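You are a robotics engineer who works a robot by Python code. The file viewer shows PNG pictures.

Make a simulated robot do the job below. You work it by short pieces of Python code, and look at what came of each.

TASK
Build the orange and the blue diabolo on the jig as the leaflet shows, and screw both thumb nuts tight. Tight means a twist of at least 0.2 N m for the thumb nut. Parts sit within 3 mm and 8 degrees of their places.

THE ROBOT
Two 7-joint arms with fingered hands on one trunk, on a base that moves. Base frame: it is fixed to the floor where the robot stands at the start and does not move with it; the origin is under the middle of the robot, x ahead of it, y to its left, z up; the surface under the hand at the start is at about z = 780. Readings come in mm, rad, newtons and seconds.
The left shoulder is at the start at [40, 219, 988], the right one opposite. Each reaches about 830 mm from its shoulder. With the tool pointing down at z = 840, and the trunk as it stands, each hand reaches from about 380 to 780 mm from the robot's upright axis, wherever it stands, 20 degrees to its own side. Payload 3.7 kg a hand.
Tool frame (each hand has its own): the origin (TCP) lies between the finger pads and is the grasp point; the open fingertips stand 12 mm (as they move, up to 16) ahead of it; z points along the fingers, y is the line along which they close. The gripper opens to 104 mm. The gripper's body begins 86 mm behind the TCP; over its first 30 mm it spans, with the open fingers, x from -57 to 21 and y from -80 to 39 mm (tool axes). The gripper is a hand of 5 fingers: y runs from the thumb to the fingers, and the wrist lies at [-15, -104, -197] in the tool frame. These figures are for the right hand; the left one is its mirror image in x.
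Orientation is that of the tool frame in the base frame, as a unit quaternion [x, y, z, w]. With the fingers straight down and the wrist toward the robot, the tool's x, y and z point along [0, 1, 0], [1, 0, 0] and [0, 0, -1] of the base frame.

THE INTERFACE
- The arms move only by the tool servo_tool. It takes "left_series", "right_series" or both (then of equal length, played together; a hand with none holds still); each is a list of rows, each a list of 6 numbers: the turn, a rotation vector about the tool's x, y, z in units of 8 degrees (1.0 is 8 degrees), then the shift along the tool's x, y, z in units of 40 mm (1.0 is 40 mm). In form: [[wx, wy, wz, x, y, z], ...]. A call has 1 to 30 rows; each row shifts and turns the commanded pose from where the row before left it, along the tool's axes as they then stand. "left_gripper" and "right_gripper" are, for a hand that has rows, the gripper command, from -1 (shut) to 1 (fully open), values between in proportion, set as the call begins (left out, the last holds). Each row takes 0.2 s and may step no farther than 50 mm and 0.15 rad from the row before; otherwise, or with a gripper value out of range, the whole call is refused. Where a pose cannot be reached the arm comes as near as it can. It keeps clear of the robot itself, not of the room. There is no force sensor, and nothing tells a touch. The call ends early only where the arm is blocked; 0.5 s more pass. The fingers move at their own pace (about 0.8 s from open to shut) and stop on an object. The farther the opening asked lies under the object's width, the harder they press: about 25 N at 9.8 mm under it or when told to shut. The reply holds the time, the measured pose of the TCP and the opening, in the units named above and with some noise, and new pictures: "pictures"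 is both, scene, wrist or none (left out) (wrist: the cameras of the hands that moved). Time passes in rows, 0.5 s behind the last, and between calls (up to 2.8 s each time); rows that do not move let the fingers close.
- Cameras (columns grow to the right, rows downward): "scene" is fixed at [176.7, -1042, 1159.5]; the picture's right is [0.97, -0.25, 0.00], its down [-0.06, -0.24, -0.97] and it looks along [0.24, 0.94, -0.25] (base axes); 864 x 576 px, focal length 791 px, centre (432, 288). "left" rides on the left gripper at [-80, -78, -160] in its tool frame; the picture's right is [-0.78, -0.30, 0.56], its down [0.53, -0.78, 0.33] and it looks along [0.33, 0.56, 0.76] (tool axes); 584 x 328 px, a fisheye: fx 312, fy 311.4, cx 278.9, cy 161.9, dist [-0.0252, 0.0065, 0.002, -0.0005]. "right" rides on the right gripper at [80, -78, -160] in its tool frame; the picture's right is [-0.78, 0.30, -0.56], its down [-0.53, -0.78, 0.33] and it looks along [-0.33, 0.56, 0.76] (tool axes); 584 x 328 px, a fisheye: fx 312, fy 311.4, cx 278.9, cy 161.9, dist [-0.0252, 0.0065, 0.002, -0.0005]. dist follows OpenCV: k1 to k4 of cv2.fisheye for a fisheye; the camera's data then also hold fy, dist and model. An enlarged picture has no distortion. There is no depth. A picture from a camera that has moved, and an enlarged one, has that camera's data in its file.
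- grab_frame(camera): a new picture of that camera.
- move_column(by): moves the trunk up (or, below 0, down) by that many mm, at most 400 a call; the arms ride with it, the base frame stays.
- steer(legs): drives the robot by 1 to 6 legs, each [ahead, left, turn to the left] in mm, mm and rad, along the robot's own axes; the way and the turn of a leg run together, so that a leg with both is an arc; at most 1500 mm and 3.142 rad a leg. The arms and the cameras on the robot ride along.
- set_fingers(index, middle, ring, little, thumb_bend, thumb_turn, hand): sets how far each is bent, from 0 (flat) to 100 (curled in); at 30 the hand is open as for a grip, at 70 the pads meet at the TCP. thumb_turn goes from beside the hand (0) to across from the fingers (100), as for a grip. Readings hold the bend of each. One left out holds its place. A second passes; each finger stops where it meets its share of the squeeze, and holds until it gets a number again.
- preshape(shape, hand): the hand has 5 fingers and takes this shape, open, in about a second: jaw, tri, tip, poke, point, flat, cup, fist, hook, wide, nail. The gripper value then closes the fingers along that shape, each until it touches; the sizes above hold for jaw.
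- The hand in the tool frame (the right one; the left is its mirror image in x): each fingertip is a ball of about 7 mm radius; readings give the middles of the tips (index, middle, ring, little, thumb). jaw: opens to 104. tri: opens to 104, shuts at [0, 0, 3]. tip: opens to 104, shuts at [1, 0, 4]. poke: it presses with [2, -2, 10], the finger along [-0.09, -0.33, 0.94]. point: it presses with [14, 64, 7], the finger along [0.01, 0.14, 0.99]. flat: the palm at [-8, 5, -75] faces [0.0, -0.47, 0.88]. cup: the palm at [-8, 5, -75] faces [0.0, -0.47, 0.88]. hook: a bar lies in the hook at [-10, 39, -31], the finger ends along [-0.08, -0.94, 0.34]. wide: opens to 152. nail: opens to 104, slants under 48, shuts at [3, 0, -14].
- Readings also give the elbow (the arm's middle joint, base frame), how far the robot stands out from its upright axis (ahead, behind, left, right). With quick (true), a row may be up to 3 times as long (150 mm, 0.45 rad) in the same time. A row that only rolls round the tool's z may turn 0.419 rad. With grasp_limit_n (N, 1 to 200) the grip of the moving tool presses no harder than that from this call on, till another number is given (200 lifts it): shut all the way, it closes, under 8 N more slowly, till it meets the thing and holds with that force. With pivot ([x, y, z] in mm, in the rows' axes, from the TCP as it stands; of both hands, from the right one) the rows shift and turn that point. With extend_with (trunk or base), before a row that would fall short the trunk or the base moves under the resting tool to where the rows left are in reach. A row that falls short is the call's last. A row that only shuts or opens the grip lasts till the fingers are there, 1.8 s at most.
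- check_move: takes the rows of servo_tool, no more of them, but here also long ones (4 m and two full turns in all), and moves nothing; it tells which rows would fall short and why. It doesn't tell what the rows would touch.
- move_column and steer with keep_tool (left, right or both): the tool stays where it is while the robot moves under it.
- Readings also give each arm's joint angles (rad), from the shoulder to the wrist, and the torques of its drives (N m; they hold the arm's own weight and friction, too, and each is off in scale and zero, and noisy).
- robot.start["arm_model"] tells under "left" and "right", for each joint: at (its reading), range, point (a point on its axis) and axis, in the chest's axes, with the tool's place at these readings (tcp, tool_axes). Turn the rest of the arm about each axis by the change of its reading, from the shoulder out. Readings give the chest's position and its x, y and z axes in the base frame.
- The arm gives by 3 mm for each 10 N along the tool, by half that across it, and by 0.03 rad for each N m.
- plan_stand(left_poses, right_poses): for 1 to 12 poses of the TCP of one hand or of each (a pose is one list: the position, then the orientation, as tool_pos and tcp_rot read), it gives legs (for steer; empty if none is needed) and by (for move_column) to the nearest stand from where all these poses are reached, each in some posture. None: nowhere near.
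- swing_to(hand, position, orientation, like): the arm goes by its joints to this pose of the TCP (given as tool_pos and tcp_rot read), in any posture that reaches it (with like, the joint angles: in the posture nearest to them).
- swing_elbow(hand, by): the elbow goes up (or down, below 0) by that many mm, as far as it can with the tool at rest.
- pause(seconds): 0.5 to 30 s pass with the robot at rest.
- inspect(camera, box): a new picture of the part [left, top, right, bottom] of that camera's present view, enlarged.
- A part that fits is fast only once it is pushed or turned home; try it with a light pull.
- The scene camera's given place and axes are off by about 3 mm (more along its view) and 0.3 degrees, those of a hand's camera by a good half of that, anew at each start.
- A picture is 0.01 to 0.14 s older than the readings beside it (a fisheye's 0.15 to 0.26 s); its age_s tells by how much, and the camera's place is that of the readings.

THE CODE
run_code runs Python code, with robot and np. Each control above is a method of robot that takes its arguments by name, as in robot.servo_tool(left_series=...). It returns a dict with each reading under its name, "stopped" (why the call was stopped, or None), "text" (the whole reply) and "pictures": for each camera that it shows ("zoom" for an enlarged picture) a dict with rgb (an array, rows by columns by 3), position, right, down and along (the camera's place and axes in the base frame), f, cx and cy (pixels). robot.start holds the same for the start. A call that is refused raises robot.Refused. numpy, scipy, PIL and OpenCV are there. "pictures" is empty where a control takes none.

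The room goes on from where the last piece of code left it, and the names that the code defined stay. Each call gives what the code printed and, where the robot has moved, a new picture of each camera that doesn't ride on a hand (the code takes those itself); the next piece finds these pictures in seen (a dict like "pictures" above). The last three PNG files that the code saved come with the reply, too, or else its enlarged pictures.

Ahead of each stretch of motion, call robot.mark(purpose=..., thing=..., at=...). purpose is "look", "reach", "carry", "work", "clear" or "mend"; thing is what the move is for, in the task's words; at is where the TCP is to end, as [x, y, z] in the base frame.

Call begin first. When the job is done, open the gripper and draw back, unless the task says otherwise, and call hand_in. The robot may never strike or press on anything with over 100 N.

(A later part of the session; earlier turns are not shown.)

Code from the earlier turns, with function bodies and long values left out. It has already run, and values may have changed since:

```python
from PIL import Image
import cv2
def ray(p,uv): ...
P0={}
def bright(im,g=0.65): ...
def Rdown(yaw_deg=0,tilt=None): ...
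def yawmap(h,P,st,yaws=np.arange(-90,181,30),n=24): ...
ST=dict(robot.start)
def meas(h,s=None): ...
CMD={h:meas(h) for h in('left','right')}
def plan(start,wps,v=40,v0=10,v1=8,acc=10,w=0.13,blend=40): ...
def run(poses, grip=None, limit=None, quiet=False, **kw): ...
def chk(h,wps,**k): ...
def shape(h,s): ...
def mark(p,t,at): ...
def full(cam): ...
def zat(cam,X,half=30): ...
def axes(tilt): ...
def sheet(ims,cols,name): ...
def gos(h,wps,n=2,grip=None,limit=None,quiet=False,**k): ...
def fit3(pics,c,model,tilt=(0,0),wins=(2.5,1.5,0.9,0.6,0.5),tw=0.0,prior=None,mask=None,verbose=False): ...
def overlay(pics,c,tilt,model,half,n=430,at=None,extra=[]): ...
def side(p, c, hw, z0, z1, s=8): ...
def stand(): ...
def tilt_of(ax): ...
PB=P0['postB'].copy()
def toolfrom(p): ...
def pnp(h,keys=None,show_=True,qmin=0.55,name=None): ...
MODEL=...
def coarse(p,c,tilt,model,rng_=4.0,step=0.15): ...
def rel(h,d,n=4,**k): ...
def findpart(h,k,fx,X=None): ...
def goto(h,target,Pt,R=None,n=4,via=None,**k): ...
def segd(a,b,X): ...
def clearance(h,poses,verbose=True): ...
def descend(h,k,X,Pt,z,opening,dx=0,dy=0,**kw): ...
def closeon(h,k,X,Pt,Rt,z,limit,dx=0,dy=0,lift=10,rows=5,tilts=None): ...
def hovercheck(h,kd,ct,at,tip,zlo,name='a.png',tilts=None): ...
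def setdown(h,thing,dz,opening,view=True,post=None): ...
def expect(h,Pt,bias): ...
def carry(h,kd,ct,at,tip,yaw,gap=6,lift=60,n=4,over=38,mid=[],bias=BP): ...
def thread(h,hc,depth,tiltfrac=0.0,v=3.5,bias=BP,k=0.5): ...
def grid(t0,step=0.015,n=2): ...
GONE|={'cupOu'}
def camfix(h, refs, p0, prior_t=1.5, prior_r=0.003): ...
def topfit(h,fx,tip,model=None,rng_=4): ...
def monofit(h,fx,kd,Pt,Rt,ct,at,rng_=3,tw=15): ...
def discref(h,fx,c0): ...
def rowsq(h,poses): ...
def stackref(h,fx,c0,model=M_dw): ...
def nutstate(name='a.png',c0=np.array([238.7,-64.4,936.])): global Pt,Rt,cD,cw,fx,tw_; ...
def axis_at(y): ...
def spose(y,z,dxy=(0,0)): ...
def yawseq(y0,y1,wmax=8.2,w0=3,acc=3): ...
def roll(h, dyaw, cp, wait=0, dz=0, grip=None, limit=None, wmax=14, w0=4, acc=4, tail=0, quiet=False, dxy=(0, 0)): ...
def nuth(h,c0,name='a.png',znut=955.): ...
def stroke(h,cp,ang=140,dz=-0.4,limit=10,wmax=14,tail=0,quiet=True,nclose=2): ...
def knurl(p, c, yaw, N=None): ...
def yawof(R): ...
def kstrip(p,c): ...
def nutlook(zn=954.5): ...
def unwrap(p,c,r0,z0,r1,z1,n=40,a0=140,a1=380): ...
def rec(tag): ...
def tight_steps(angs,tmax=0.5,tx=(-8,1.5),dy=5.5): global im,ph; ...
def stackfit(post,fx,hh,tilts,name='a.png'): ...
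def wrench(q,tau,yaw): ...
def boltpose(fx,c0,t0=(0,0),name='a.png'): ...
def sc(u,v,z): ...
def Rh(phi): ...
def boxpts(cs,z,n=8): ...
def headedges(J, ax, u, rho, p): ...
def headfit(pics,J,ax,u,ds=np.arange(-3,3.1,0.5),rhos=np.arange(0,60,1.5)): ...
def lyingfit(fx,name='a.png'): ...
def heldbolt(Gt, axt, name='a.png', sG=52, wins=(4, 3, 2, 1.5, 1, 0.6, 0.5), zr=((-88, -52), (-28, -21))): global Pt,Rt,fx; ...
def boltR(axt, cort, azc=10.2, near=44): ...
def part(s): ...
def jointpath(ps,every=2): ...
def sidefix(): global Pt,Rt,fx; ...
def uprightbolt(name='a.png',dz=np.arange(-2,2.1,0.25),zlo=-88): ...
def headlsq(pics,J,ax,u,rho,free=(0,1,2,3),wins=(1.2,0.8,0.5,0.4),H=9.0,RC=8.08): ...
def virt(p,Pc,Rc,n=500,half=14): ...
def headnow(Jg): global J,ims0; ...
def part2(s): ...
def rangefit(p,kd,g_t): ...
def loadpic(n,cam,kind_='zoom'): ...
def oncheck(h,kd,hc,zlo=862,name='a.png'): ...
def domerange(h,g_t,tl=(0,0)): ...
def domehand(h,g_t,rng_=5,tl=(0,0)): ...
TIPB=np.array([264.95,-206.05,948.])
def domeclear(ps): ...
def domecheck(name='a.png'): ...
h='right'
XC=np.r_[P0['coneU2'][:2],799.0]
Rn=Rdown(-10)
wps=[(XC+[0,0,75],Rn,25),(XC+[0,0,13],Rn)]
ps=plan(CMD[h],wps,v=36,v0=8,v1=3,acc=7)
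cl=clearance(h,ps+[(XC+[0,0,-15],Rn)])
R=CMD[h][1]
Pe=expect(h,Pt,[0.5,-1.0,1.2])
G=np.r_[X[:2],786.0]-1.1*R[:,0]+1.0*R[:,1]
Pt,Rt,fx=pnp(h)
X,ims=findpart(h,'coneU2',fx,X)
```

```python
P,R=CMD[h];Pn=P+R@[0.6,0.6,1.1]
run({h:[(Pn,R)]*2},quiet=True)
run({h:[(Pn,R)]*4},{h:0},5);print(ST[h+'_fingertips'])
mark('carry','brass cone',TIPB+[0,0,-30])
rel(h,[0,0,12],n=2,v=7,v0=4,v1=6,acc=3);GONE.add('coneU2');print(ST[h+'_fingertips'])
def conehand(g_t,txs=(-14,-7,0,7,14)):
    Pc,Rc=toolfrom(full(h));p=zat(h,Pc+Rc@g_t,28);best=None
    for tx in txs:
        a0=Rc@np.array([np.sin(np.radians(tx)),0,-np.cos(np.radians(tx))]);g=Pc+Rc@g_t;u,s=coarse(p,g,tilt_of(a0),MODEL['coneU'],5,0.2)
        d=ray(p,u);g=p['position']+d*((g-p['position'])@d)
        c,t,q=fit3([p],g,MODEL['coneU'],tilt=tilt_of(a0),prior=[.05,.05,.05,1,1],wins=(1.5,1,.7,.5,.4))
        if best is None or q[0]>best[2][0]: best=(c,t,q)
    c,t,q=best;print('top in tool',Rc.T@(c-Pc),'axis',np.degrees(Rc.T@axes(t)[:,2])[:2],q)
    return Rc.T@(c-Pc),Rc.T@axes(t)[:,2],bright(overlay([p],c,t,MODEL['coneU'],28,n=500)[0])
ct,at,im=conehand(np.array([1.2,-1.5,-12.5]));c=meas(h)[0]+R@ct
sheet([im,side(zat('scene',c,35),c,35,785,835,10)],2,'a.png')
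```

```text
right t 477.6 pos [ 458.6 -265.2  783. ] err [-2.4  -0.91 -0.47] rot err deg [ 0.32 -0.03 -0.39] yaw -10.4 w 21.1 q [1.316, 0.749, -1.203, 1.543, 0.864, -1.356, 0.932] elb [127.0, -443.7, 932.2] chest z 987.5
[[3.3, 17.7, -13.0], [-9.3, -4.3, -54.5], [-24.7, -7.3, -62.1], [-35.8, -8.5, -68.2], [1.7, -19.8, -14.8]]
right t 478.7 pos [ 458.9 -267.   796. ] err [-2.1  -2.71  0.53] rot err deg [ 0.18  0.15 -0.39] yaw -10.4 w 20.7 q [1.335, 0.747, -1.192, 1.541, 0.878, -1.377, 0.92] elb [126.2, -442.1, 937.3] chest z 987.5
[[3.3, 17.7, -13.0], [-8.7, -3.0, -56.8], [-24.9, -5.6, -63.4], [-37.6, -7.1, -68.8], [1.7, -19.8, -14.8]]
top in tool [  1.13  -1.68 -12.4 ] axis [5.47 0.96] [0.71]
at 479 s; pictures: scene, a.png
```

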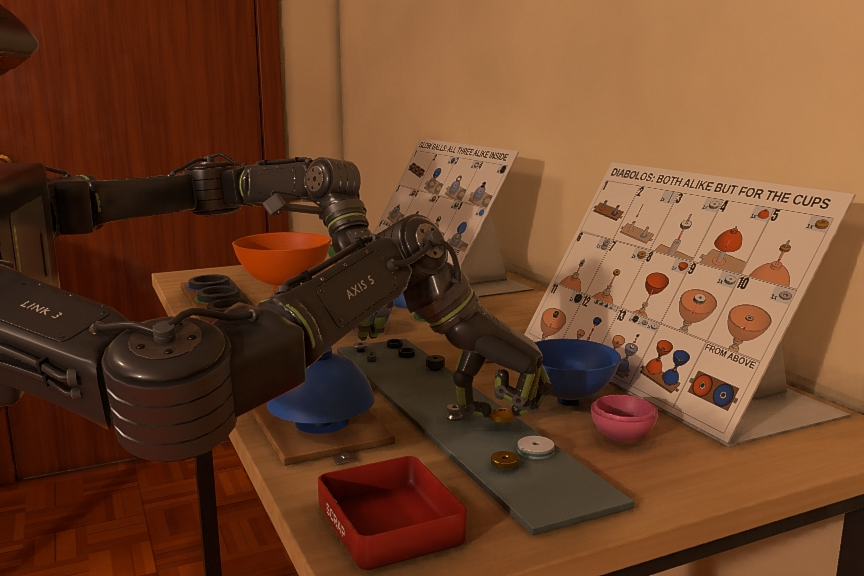

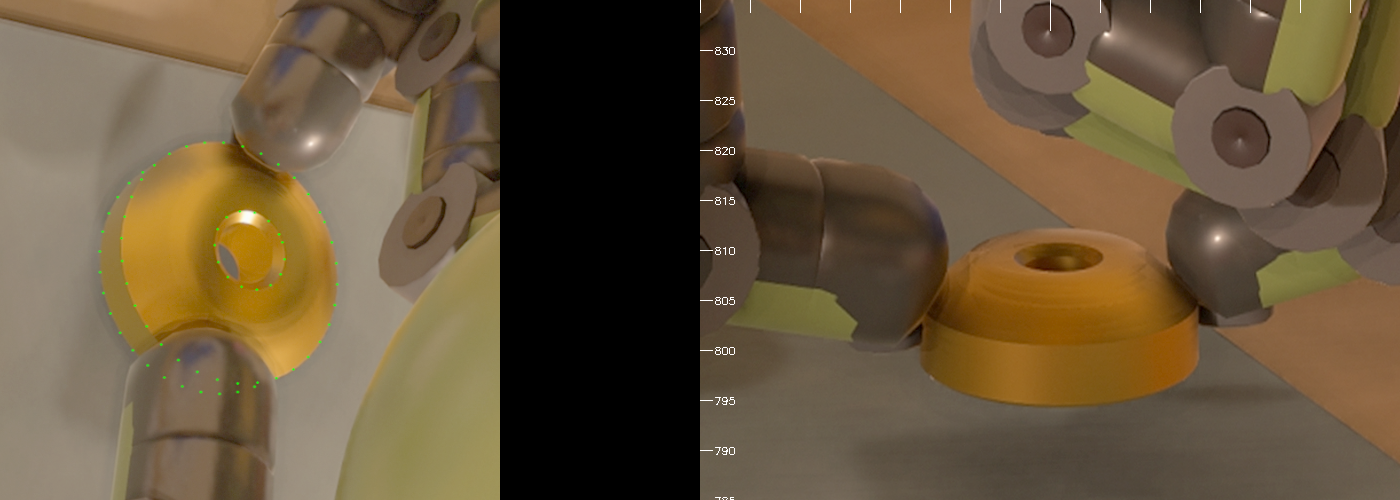

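```python
at8=np.array([np.sin(np.radians(8)),at[1],-np.cos(np.radians(8))]);at8/=np.linalg.norm(at8)
BB=np.array([-0.7,0.0,2.0])
carry(h,'coneU',ct,at8,TIPB,18,gap=6,lift=90,n=3,over=40,bias=BB)
ct,at,im=conehand(ct,(5,12,19))
hc=hovercheck(h,'coneU',ct,at,TIPB,883,tilts=grid(tilt_of(CMD[h][1]@at),0.02,1))
```

```text
clearance [(('fore', 'boltB'), 61), (('base', 'boltB'), 77), (('fore', 'domeB'), 94), (('base', 'domeB'), 95)] elbow [  66. -501.  986.] q [ 1.48  1.02 -0.88  2.13  1.48 -1.56  0.8 ]
right t 482.4 pos [ 266.1 -205.9  949.9] err [-1.16 -1.    0.31] rot err deg [-0.14  0.17 -0.05] yaw 17.9 w 20.6 q [1.484, 1.018, -0.876, 2.136, 1.477, -1.567, 0.812] elb [63.1, -502.1, 986.9] chest z 988.8
top in tool [  1.61  -1.43 -11.93] axis [10.57  0.98] [0.7]
pnp ['nut1'] true TCP [ 267.1  -205.53  950.26] -cmd [-0.15 -0.63  0.67] sd [1.51 1.16 1.65] rot [ 0.01 -0.05 -0.04] res 0.00665629964873915
bolt tip [ 264.94 -206.76  948.  ] [0.98 0.08] [0.51, 0.7]
coneU [ 265.   -205.91  963.58] tilt [-2.26  0.44] [0.69, 0.63, 0.32] in tool [  2.08  -1.92 -13.19] OFFSET [-0.02  0.45  5.58]
at 482 s; pictures: scene, a.png
```

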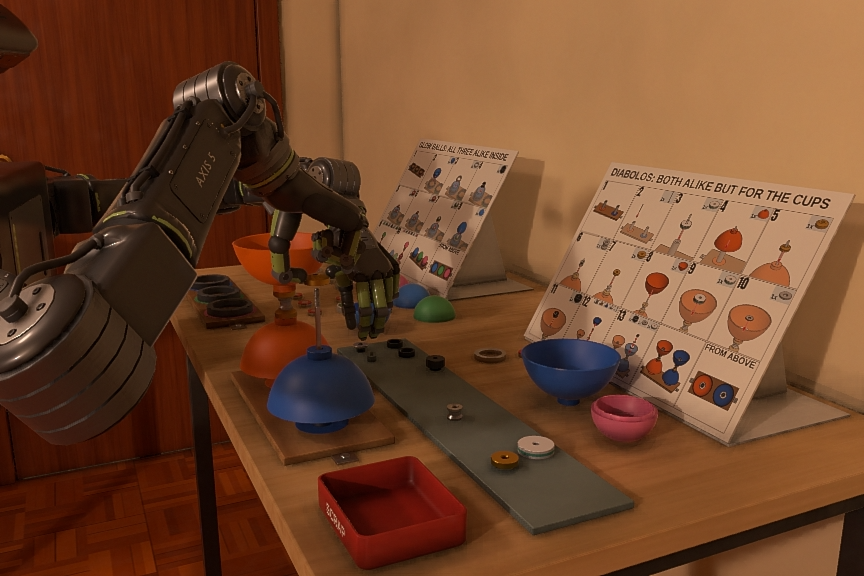

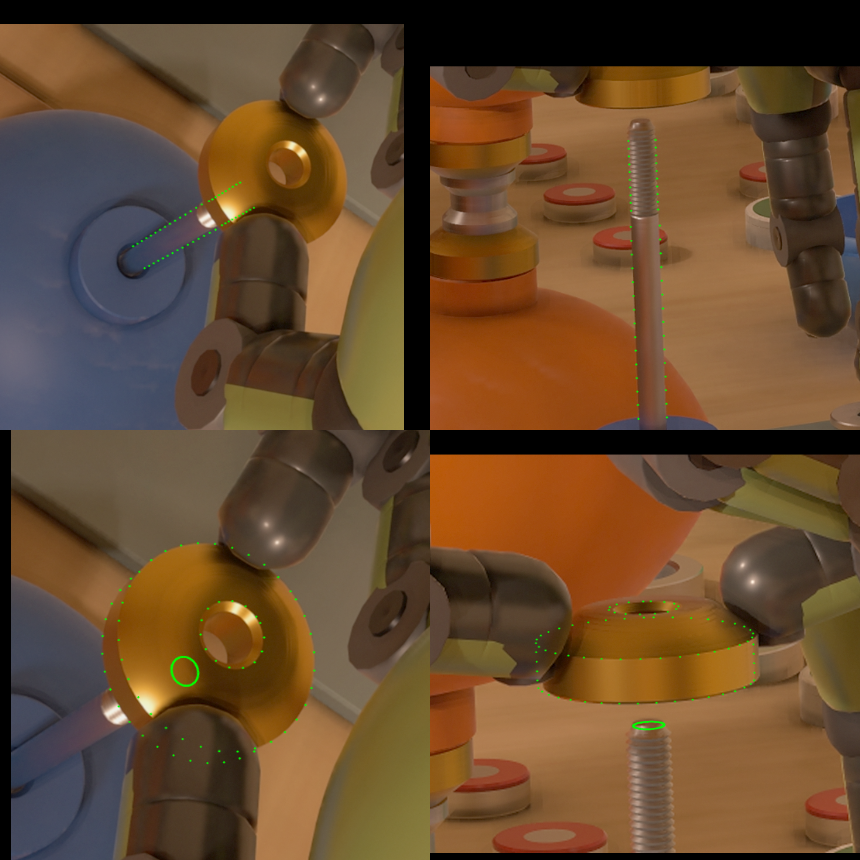

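```python
thread(h,hc,14,tiltfrac=0.7,bias=BB,k=0.3)
Pt=oncheck(h,'coneU',hc)
```

```text
right t 484.3 pos [ 266.5 -207.3  931.2] err [-0.96 -1.86  1.16] rot err deg [ 0.06  0.21 -0.23] yaw 17.7 w 20.6 q [1.433, 1.07, -0.897, 2.173, 1.459, -1.48, 0.813] elb [50.5, -510.1, 979.4] chest z 989.0
pnp ['nut1'] true TCP [ 268.06 -205.42  932.45] -cmd [0.6  0.03 2.41] sd [1.52 1.15 1.61] rot [ 0.12 -0.14  0.  ] res 0.017004418234392915
coneU [ 265.78 -206.21  945.62] [-0.6  -0.57] [0.69, 0.59, 0.0] in tool [  2.11  -2.   -13.07] was [  2.08  -1.92 -13.19]
at 484 s; pictures: scene, a.png
```

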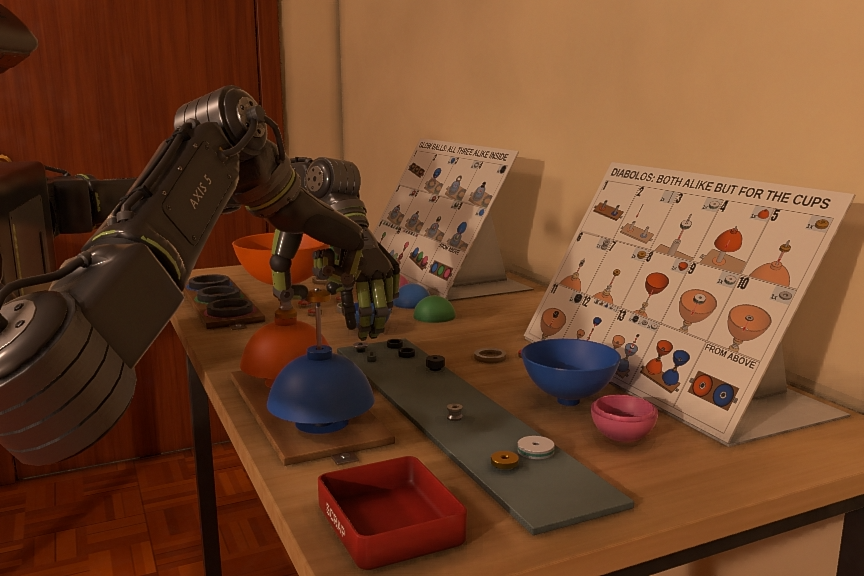

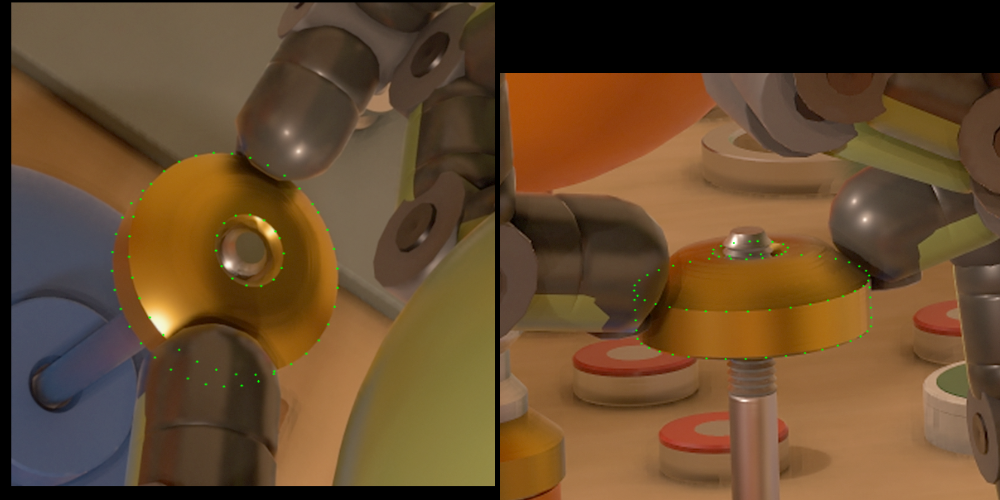

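```python
P,R=CMD[h];XS=np.r_[P0['spool2'][:2],802.9];Rn=Rdown(65)
cl=clearance(h,plan(CMD[h],[(P-[0,0,42],R)],v=15));assert cl>10
setdown(h,'brass cone',42,36)
P,R=CMD[h]
wps=[(np.r_[P[:2],975],R,18),(np.array([370,-222,965.]),Rdown(50),45),(XS+[0,0,52],Rn)]
ps=plan(CMD[h],wps,v=40,v0=8,v1=6,acc=8);print(len(ps),chk(h,wps)[:30]);cl=clearance(h,ps[3:]+[(XS+[0,0,-2],Rn)]);assert cl>10
mark('reach','spool',XS+[0,0,-2])
run({h:ps});shape(h,'tri')
Pt,Rt,fx=pnp(h);X,ims=findpart(h,'spool2',fx);print('in tool',Rt.T@(X-Pt),ST[h+'_fingertips'])
c=np.r_[PB[:2],905.]
sheet(ims+[side(zat('scene',c,60),c,45,860,960,4)],3,'a.png')
```

```text
clearance [(('base', 'boltB'), 36), (('cam', 'bowlO'), 86), (('base', 'domeB'), 87), (('base', 'bowlO'), 89)] elbow [  39. -517.  964.] q [ 1.32  1.12 -0.94  2.23  1.37 -1.37  0.81]
right t 487.0 pos [ 265.8 -207.7  886.4] err [-1.66 -2.26 -1.64] rot err deg [ 0.06  0.21 -0.23] yaw 17.7 w 36.7 q [1.316, 1.119, -0.929, 2.234, 1.368, -1.375, 0.819] elb [36.5, -520.4, 967.2] chest z 988.9
14 every row is in reach
right fi
clearance [(('cam', 'boltB'), 51), (('stalk', 'boltB'), 60), (('cam', 'domeB'), 77), (('stalk', 'domeB'), 86)] elbow [ 124. -439.  919.] q [ 1.23  0.73 -0.96  1.33  1.62 -1.35 -0.65]
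right t 490.4 pos [ 413.  -231.7  855. ] err [-1.8  -4.01  0.1 ] rot err deg [-0.27 -0.17 -0.29] yaw 64.7 w 37.1 q [1.332, 0.724, -0.925, 1.325, 1.628, -1.452, -0.597] elb [129.2, -436.9, 942.0] chest z 989.0
right tri 93.5 [33.0, 34.0, 95.0, 97.0, 35.0, 98.0] [[7.1, 54.7, 4.5], [-8.7, 53.3, 4.8], [-24.4, -6.5, -54.6], [-36.1, -8.7, -61.9], [0.8, -58.2, 1.0]]
pnp ['spool2', 'nut1'] true TCP [ 413.06 -230.08  855.19] -cmd [-1.74 -2.39  0.29] sd [0.54 0.27 0.93] rot [0.01 0.01 0.02] res 0.005562233299940544
spool2 two-view [ 414.82 -227.67  803.  ] [ 0.13 -0.05] [0.78, 0.75, 0.06] hand only [ 414.9  -227.64  802.9 ] [0.75] vs map [0.1  0.05]
in tool [-0.49  2.99 52.29] [[7.1, 54.7, 4.5], [-8.7, 53.3, 4.8], [-24.4, -6.5, -54.6], [-36.1, -8.7, -61.9], [0.8, -58.2, 1.0]]
at 492 s; pictures: scene, a.png
```

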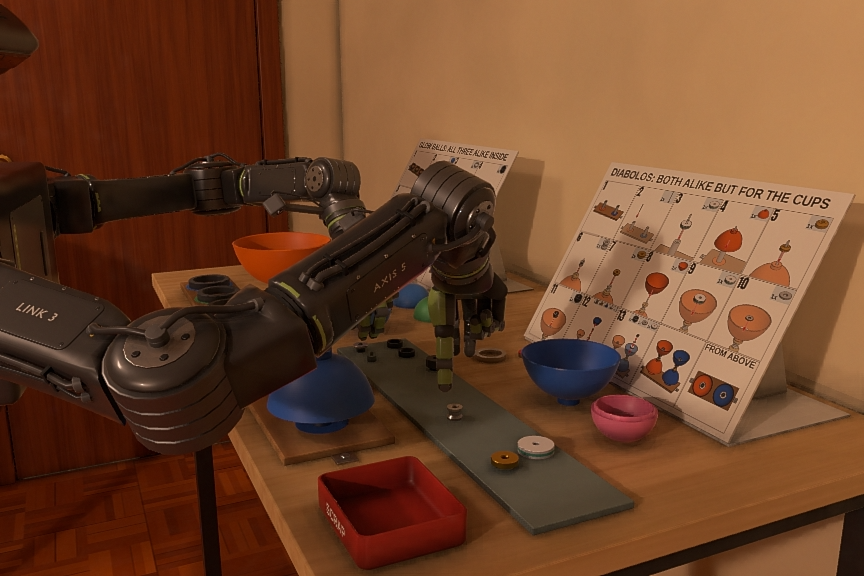

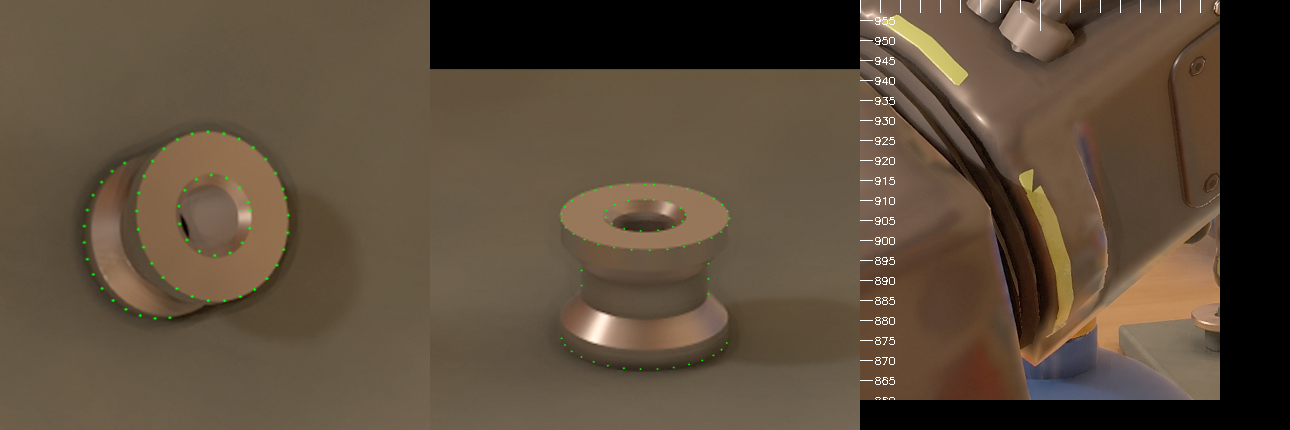

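```python
Pe=expect(h,Pt,[-0.7,-1.0,0.8])
R=CMD[h][1];G=np.r_[X[:2],801.0]+0.3*R[:,0]+0.5*R[:,1]
goto(h,G,Pe,via=24,grip=25,v=12,v0=4,v1=3,acc=3,n=3)
Pt,Rt,fx=pnp(h);X,ims=findpart(h,'spool2',fx,X);print('in tool',Rt.T@(X-Pt),ST[h+'_fingertips'])
sheet([bright(zat(h,X,40)['rgb']),side(zat('scene',X,40),X,40,772,830,10)],2,'b.png')
```

```text
right t 494.0 pos [ 415.  -227.2  800.8] err [-0.95 -1.69  0.39] rot err deg [-0.16 -0.2  -0.41] yaw 64.6 w 24.4 q [1.251, 0.738, -0.974, 1.34, 1.62, -1.344, -0.634] elb [122.0, -441.0, 921.2] chest z 985.2
pnp ['spool2', 'nut1'] true TCP [ 415.04 -226.64  801.87] -cmd [-0.91 -1.13  1.47] sd [0.58 0.3  0.83] rot [ 0.03 -0.    0.03] res 0.008439474630648647
spool2 two-view [ 414.83 -227.69  802.99] [-0.02 -0.49] [0.77, 0.35, 0.05] hand only [ 414.93 -227.69  802.9 ] [0.78] vs map [0.13 0.  ]
in tool [-0.36 -1.   -1.03] [[8.0, 19.2, 4.1], [-8.7, 19.0, 5.0], [-24.4, -6.5, -54.6], [-36.1, -8.7, -61.9], [-0.2, -20.9, 3.2]]
at 494 s; pictures: scene, b.png
```

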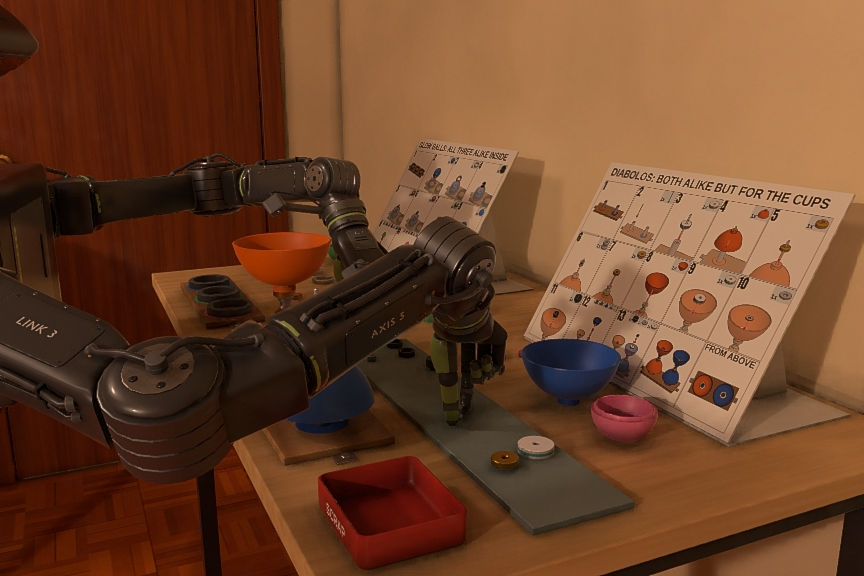

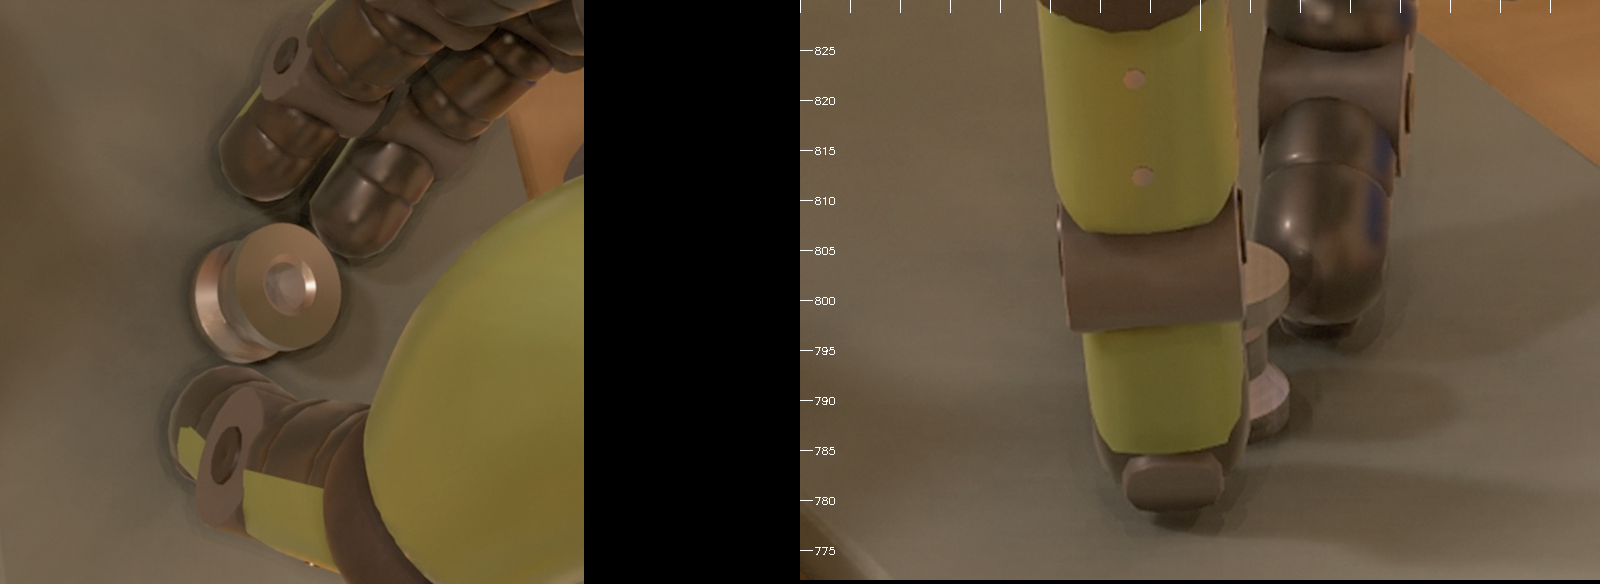

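```python
h='right'
mark('carry','blue spool',TIPB+[0,0,20])
ct,at=closeon(h,'spool2',X,Pt,Rt,801.0,8,dx=0.3,dy=1,lift=12,rows=4)
```

```text
right t 495.7 pos [ 414.6 -227.2  800.5] err [-1.39 -1.67  0.97] rot err deg [-0.14 -0.09 -0.41] yaw 64.6 w 5.2 q [1.25, 0.738, -0.974, 1.34, 1.62, -1.344, -0.635] elb [122.0, -441.0, 921.2] chest z 985.2
[[8.8, 8.4, 4.6], [-8.9, 10.2, 3.9], [-25.9, -6.8, -61.0], [-35.8, -6.7, -67.2], [-0.4, -11.2, 2.6]]
right t 497.3 pos [ 414.6 -227.5  810.4] err [-1.39 -1.97 -1.13] rot err deg [-0.16 -0.2  -0.41] yaw 64.6 w 5.1 q [1.267, 0.737, -0.969, 1.34, 1.621, -1.363, -0.625] elb [122.4, -436.9, 925.0] chest z 985.2
[[8.8, 8.4, 4.6], [-8.9, 10.2, 3.9], [-24.7, -3.9, -65.6], [-36.6, -5.8, -70.2], [-0.4, -11.2, 2.6]]
pnp ['nut1'] true TCP [ 414.9  -226.    811.02] -cmd [-1.1  -0.47 -0.51] sd [1.1  1.45 1.29] rot [ 0.01 -0.    0.02] res 0.00282148367259083
spool2 [ 415.8  -226.81  814.69] [-2.88  1.03] [0.68, 0.35, 0.02] in tool [-1.18 -0.34 -3.66] axis in tool [0.1  3.04]
at 497 s; pictures: scene, a.png
```

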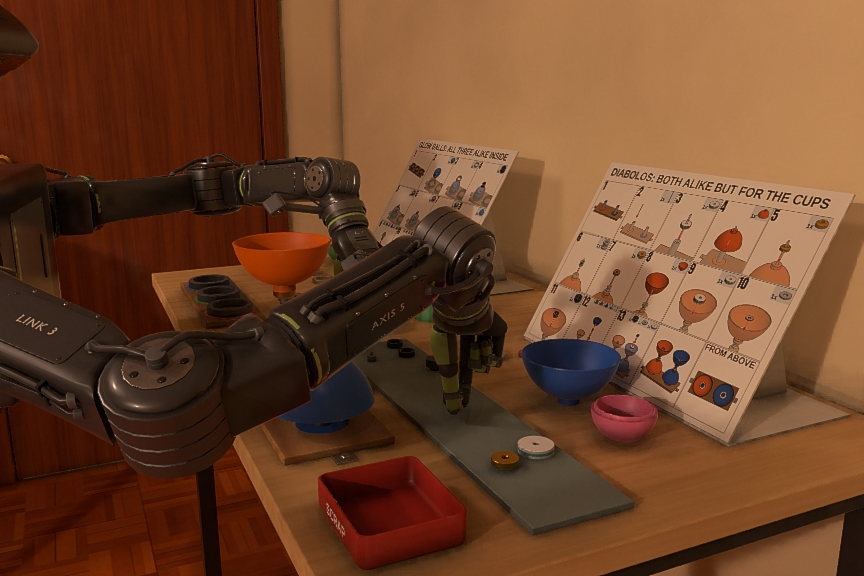

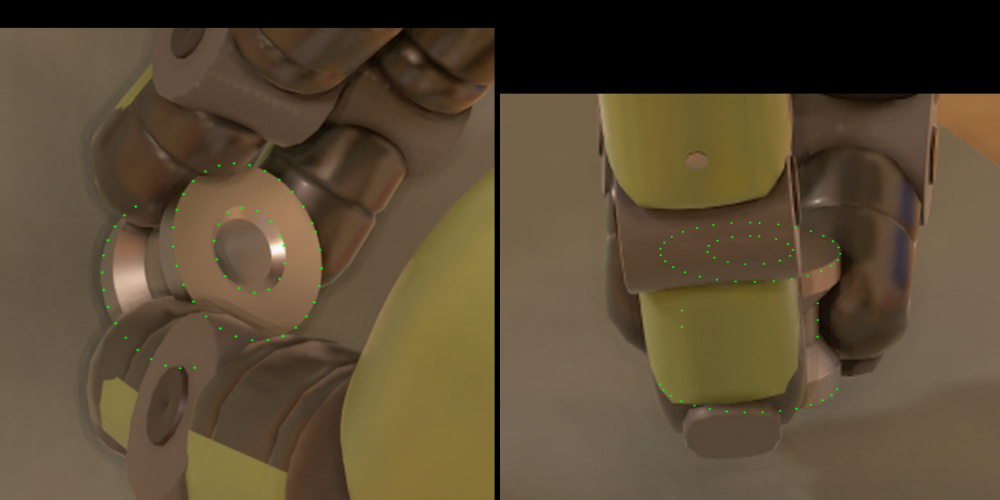

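```python
carry(h,'spool',ct,at,TIPB,50,gap=6,lift=85,n=3,over=40,bias=BB)
hc=hovercheck(h,'spool',ct,at,TIPB,893)
```

```text
clearance [(('cam', 'boltB'), 55), (('stalk', 'boltB'), 64), (('cam', 'domeB'), 93), (('base', 'boltB'), 98)] elbow [  70. -500.  982.] q [ 1.47  1.01 -0.83  2.    1.71 -1.49  0.15]
right t 500.9 pos [ 263.8 -205.4  962.5] err [-1.29 -0.52  0.14] rot err deg [ 0.21  0.32 -0.12] yaw 49.9 w 5.1 q [1.466, 1.007, -0.819, 2.009, 1.712, -1.501, 0.162] elb [67.6, -501.1, 982.9] chest z 985.9
pnp ['disc3', 'nut1'] true TCP [ 262.86 -205.03  963.75] -cmd [-2.23 -0.15  1.39] sd [0.77 1.18 0.88] rot [ 0.07  0.   -0.02] res 0.024257633316452143
bolt tip [ 264.82 -206.27  948.  ] [0.42 0.08] [0.64, 0.8]
spool [ 263.15 -206.08  967.29] tilt [-0.81 -0.57] [0.66, 0.48, 0.1] in tool [-0.88 -0.43 -3.57] OFFSET [-1.53 -0.01  5.29]
at 501 s; pictures: scene, a.png
```

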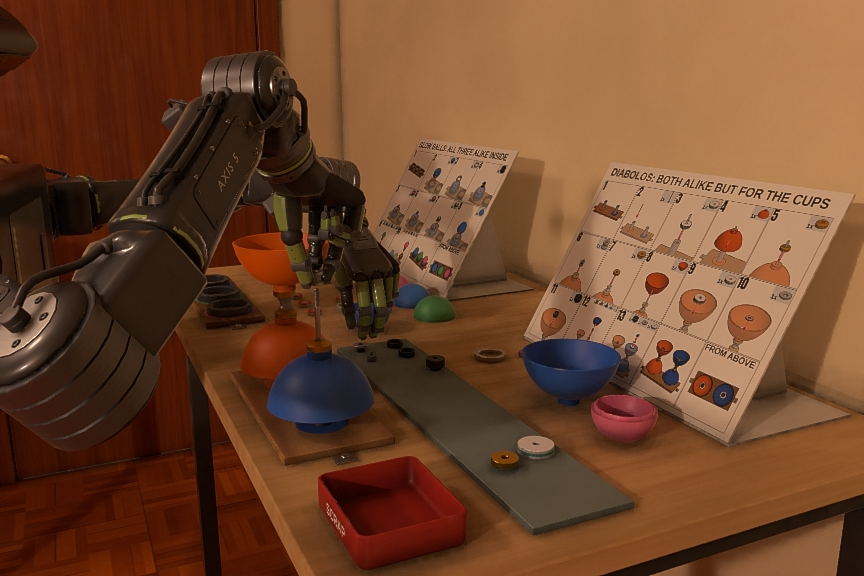

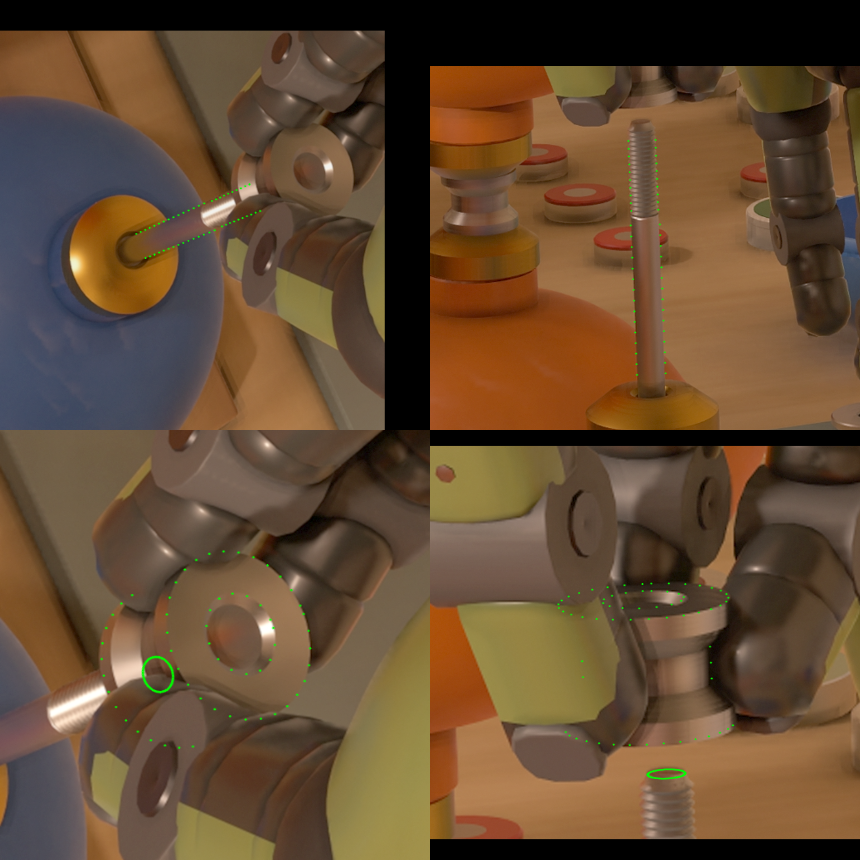

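```python
thread(h,hc,14,tiltfrac=0.7,bias=BB,k=0.3)
Pt=oncheck(h,'spool',hc);print(Pt)
```

```text
right t 502.8 pos [ 264.9 -206.4  943.5] err [-1.33 -1.38  0.41] rot err deg [-0.35 -0.08 -0.12] yaw 49.9 w 4.7 q [1.417, 1.028, -0.826, 2.035, 1.688, -1.459, 0.15] elb [61.7, -502.4, 973.5] chest z 985.9
pnp ['disc3', 'nut1'] true TCP [ 264.13 -205.36  946.97] -cmd [-2.1  -0.35  3.88] sd [0.71 1.15 0.88] rot [-0.01 -0.17  0.03] res 0.03386477994655479
spool [ 265.54 -206.54  949.6 ] [-1.27 -0.26] [0.59, 0.47, 0.09] in tool [-1.83  0.15 -2.63] was [-0.88 -0.43 -3.57]
[ 264.13 -205.36  946.97]
at 503 s; pictures: scene, a.png
```

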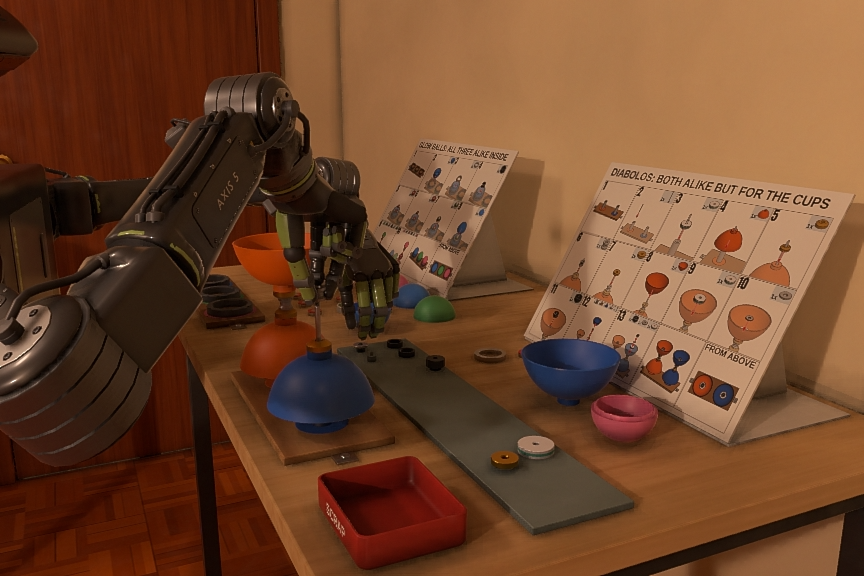

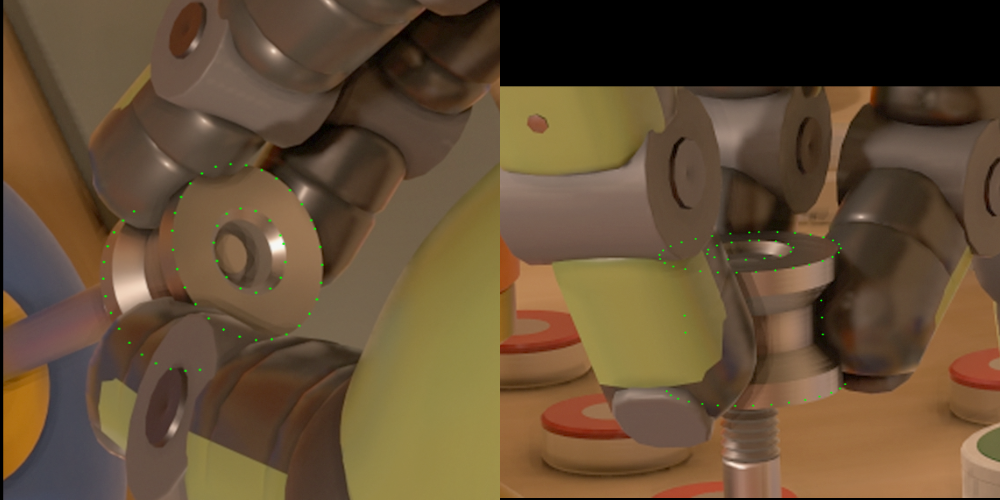

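```python
X=P0['coneD2']
ys=np.arange(-30,121,10)
m,Q=yawmap(h,np.r_[X[:2],801],stand(),ys);print(dict(zip(ys,m.round(2))))
for y in ys:
    R=Rdown(y);D=P0['disc3'][:2]
    tips=[X[:2]+(R@np.array(t))[:2] for t in ([8.8,25,0],[-8.9,25,0],[0,-26,0])]
    print(y,[round(np.linalg.norm(t-D)-MODEL['disc'][0]['r']-9,1) for t in tips])
P,R=CMD[h]
for y in (60,70,80):
    Pn=np.r_[X[:2],826]+[1,1.5,-1.3];Rn=Rdown(y)
    wps=[(P+[0,0,-43],R),(P+[0,0,35],R,14),(Pn+[-20,20,60],Rn,40),(Pn,Rn)]
    print(y,chk(h,wps)[:200]);clearance(h,plan(CMD[h],wps))
```

```text
{np.int64(-30): np.float64(0.72), np.int64(-20): np.float64(0.68), np.int64(-10): np.float64(0.71), np.int64(0): np.float64(0.67), np.int64(10): np.float64(0.8), np.int64(20): np.float64(1.02), np.int64(30): np.float64(0.91), np.int64(40): np.float64(0.94), np.int64(50): np.float64(0.83), np.int64(60): np.float64(0.76), np.int64(70): np.float64(0.56), np.int64(80): np.float64(0.39), np.int64(90): np.float64(0.24), np.int64(100): np.float64(0.0), np.int64(110): np.float64(0.0), np.int64(120): np.float64(0.0)}
-30 [np.float64(4.5), np.float64(22.2), np.float64(38.1)]
-20 [np.float64(0.4), np.float64(17.7), np.float64(40.8)]
-10 [np.float64(-3.0), np.float64(13.1), np.float64(42.9)]
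0 [np.float64(-5.2), np.float64(8.5), np.float64(44.6)]
10 [np.float64(-5.9), np.float64(4.1), np.float64(45.8)]
20 [np.float64(-4.8), np.float64(0.0), np.float64(46.5)]
30 [np.float64(-2.2), np.float64(-3.3), np.float64(46.6)]
40 [np.float64(1.4), np.float64(-5.4), np.float64(46.3)]
50 [np.float64(5.6), np.float64(-5.9), np.float64(45.4)]
60 [np.float64(10.1), np.float64(-4.6), np.float64(44.0)]
70 [np.float64(14.7), np.float64(-1.9), np.float64(42.2)]
80 [np.float64(19.3), np.float64(1.8), np.float64(39.8)]
90 [np.float64(23.7), np.float64(6.0), np.float64(37.1)]
100 [np.float64(27.9), np.float64(10.6), np.float64(33.9)]
110 [np.float64(31.7), np.float64(15.2), np.float64(30.3)]
120 [np.float64(35.2), np.float64(19.8), np.float64(26.4)]
60 every row is in reach
right fingertips at the last pose, as now bent (base frame): [[424.0, -344.0, 820.0], [441.0, -351.0, 821.0], [448.0, -372.0, 891.0], [458.0, -378.0, 895.0], [422.0, -366.0, 822.
clearance [(('base', 'boltB'), 56), (('base', 'bowlO'), 100), (('base', 'bin'), 107), (('base', 'domeB'), 114)] elbow [ 110. -460.  941.] q [ 1.31  0.82 -0.9   1.04  1.68 -1.48 -0.89]
70 every row is in reach
right fingertips at the last pose, as now bent (base frame): [[423.0, -345.0, 820.0], [440.0, -349.0, 821.0], [450.0, -368.0, 891.0], [461.0, -373.0, 895.0], [424.0, -367.0, 822.
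clearance [(('base', 'boltB'), 56), (('base', 'bowlO'), 100), (('base', 'bin'), 111), (('base', 'domeB'), 114)] elbow [ 126. -444.  948.] q [ 1.35  0.76 -0.91  0.89  1.71 -1.59 -1.11]
80 every row is in reach
right fingertips at the last pose, as now bent (base frame): [[421.0, -346.0, 820.0], [439.0, -348.0, 821.0], [452.0, -364.0, 891.0], [464.0, -367.0, 895.0], [426.0, -368.0, 822.
clearance [(('base', 'boltB'), 55), (('base', 'bowlO'), 100), (('base', 'domeB'), 114), (('base', 'bin'), 116)] elbow [ 143. -424.  959.] q [ 1.41  0.68 -0.93  0.72  1.72 -1.7  -1.33]
at 503 s; pictures: scene
```

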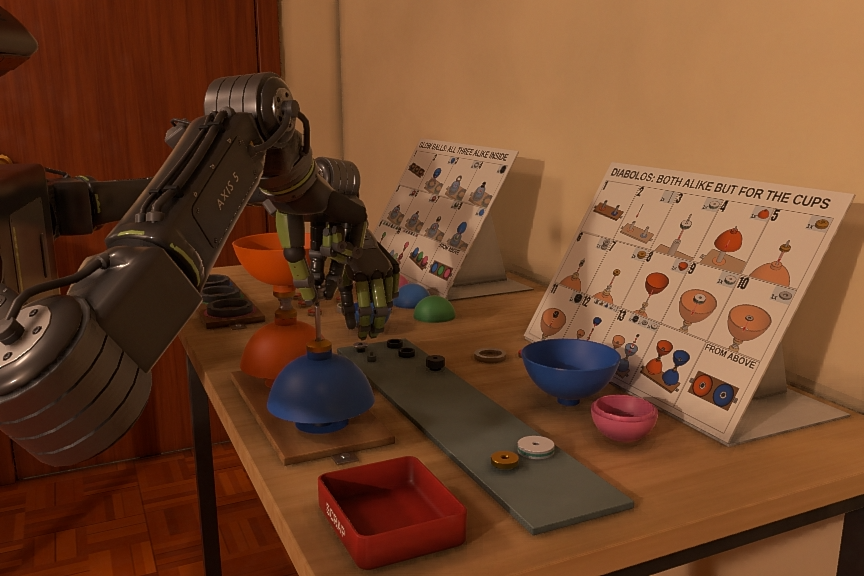

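```python
print(MODEL['disc'][0],[(j['range']) for j in robot.start['arm_model']['right']['joints']] if 'joints' in robot.start['arm_model']['right'] else robot.start['arm_model']['right'].keys())
for y in (84,88,-35):
    Pn=np.r_[X[:2],826]+[1,1.5,-1.3];Rn=Rdown(y)
    wps=[(P+[0,0,-43],R),(P+[0,0,35],R,14),(Pn+[-20,20,60],Rn,40),(Pn,Rn),(Pn-[0,0,27],Rn)]
    print(y,chk(h,wps)[:20],len(plan(CMD[h],wps)));clearance(h,plan(CMD[h],wps))
```

```text
{'t': 'c', 'r': 19, 'z': -0.2, 'n': 70} dict_keys(['at', 'range', 'point', 'axis', 'slides', 'tcp', 'tool_axes'])
84 every row is in reac 14
clearance [(('base', 'boltB'), 56), (('base', 'table'), 93), (('base', 'bin'), 97), (('base', 'bowlO'), 100)] elbow [ 148. -416.  951.] q [ 1.39  0.65 -0.94  0.65  1.71 -1.71 -1.45]
88 every row is in reac 14
clearance [(('base', 'boltB'), 56), (('base', 'table'), 93), (('base', 'bin'), 99), (('base', 'bowlO'), 100)] elbow [ 156. -404.  958.] q [ 1.42  0.6  -0.95  0.56  1.71 -1.76 -1.55]
-35 every row is in reac 20
clearance [(('base', 'boltB'), 55), (('base', 'bin'), 72), (('fore', 'boltB'), 84), (('base', 'table'), 93)] elbow [ 100. -470.  940.] q [ 1.32  0.88 -1.18  1.6   0.8  -1.56  1.22]
at 503 s; pictures: scene
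```

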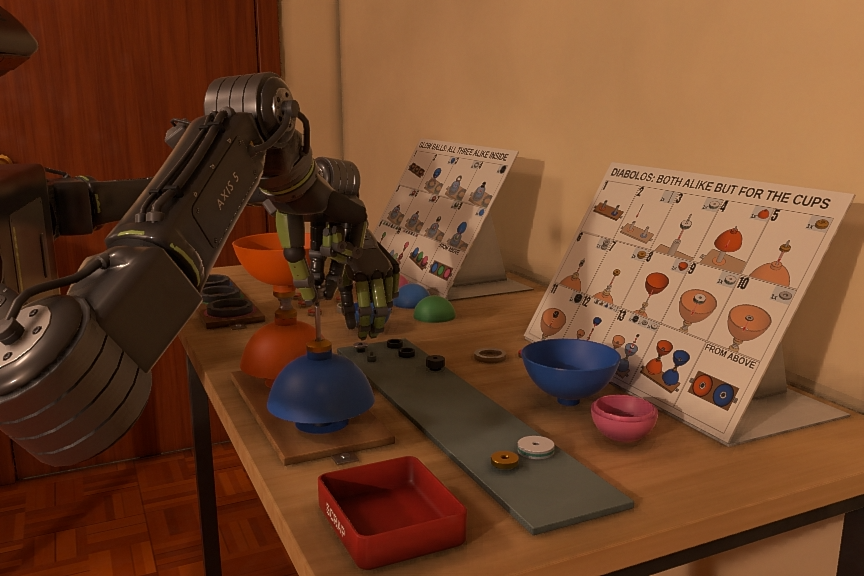

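```python
setdown(h,'blue spool',43,36)
X=P0['coneD2'].copy();P,R=CMD[h]
Pn=np.r_[X[:2],826]+[1,1.5,-1.3];Rn=Rdown(84)
mark('reach','blue upper cone',np.r_[X[:2],801])
wps=[(P+[0,0,78],R,14),(Pn+[-20,20,60],Rn,40),(Pn,Rn)]
gos(h,wps,n=3,v=38,v0=10,v1=3,acc=7)
Pt,Rt,fx=pnp(h);X,ims=findpart(h,'coneD2',fx,X)
sheet(ims+[side(zat('scene',PB+[0,0,50],55),PB+[0,0,50],50,860,955,10)],3,'a.png')
```

```text
right t 505.7 pos [ 265.7 -206.7  901.2] err [-0.53 -1.68  1.11] rot err deg [ 0.12 -0.13 -0.12] yaw 49.8 w 36.1 q [1.288, 1.087, -0.852, 2.101, 1.625, -1.337, 0.124] elb [45.5, -507.9, 958.2] chest z 990.2
right t 509.8 pos [ 427.6 -356.4  824.1] err [-3.53 -2.42 -0.6 ] rot err deg [-0.12 -0.11 -0.31] yaw 83.7 w 36.1 q [1.405, 0.66, -0.885, 0.702, 1.682, -1.752, -1.391] elb [146.7, -419.1, 957.6] chest z 990.1
pnp ['coneD2'] true TCP [ 427.57 -355.4   824.37] -cmd [-3.56 -1.42 -0.33] sd [0.85 0.68 1.71] rot [-0.    0.01 -0.  ] res 0.016372189807157156
coneD2 two-view [ 429.98 -355.69  798.86] [-0.02  0.42] [0.75, 0.77, 0.17] hand only [ 429.86 -355.67  798.9 ] [0.78] vs map [-0.28 -0.19]
at 510 s; pictures: scene
```

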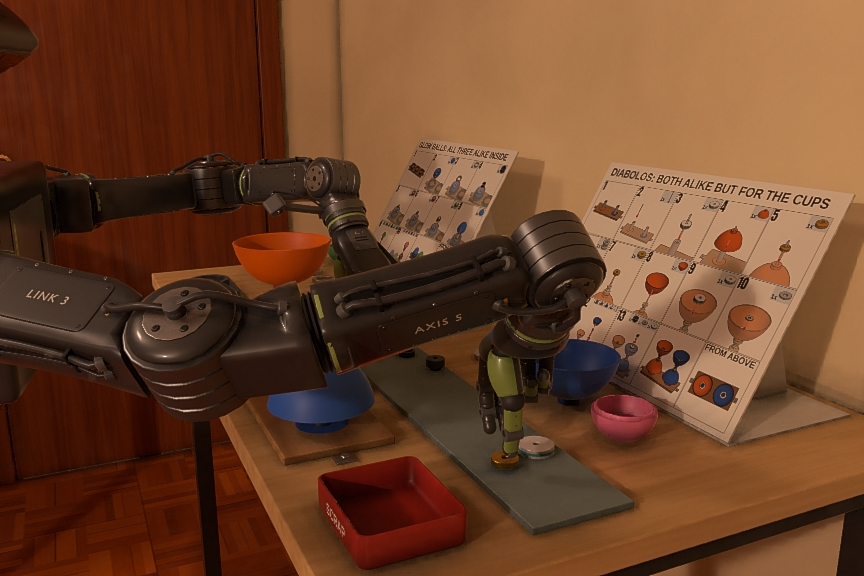

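```python
X,Pt,Rt=descend(h,'coneD2',X,Pt,800.6,36,dx=0.3,dy=0.8,n=3)
```

```text
right t 511.7 pos [ 428.2 -355.4  801.2] err [-5.01 -1.98  0.27] rot err deg [-0.01 -0.11 -0.31] yaw 83.7 w 36.1 q [1.363, 0.653, -0.881, 0.696, 1.676, -1.717, -1.417] elb [145.0, -418.2, 950.6] chest z 990.1
pnp ['coneD2'] true TCP [ 429.34 -353.38  800.89] -cmd [-3.87  0.04 -0.04] sd [0.91 0.72 1.65] rot [ 0.  0. -0.] res 0.012882718757893485
coneD2 two-view [ 430.15 -355.51  798.7 ] [-1.16  2.63] [0.84, 0.38, 0.15] hand only [ 429.89 -355.65  798.9 ] [0.84] vs map [-0.25 -0.17]
in tool [-0.78 -2.19  2.  ] [[7.7, 23.6, 3.9], [-8.0, 24.8, 4.1], [-25.0, -6.8, -56.0], [-37.0, -7.9, -61.7], [0.0, -26.4, 2.0]]
at 512 s; pictures: scene, b.png
```

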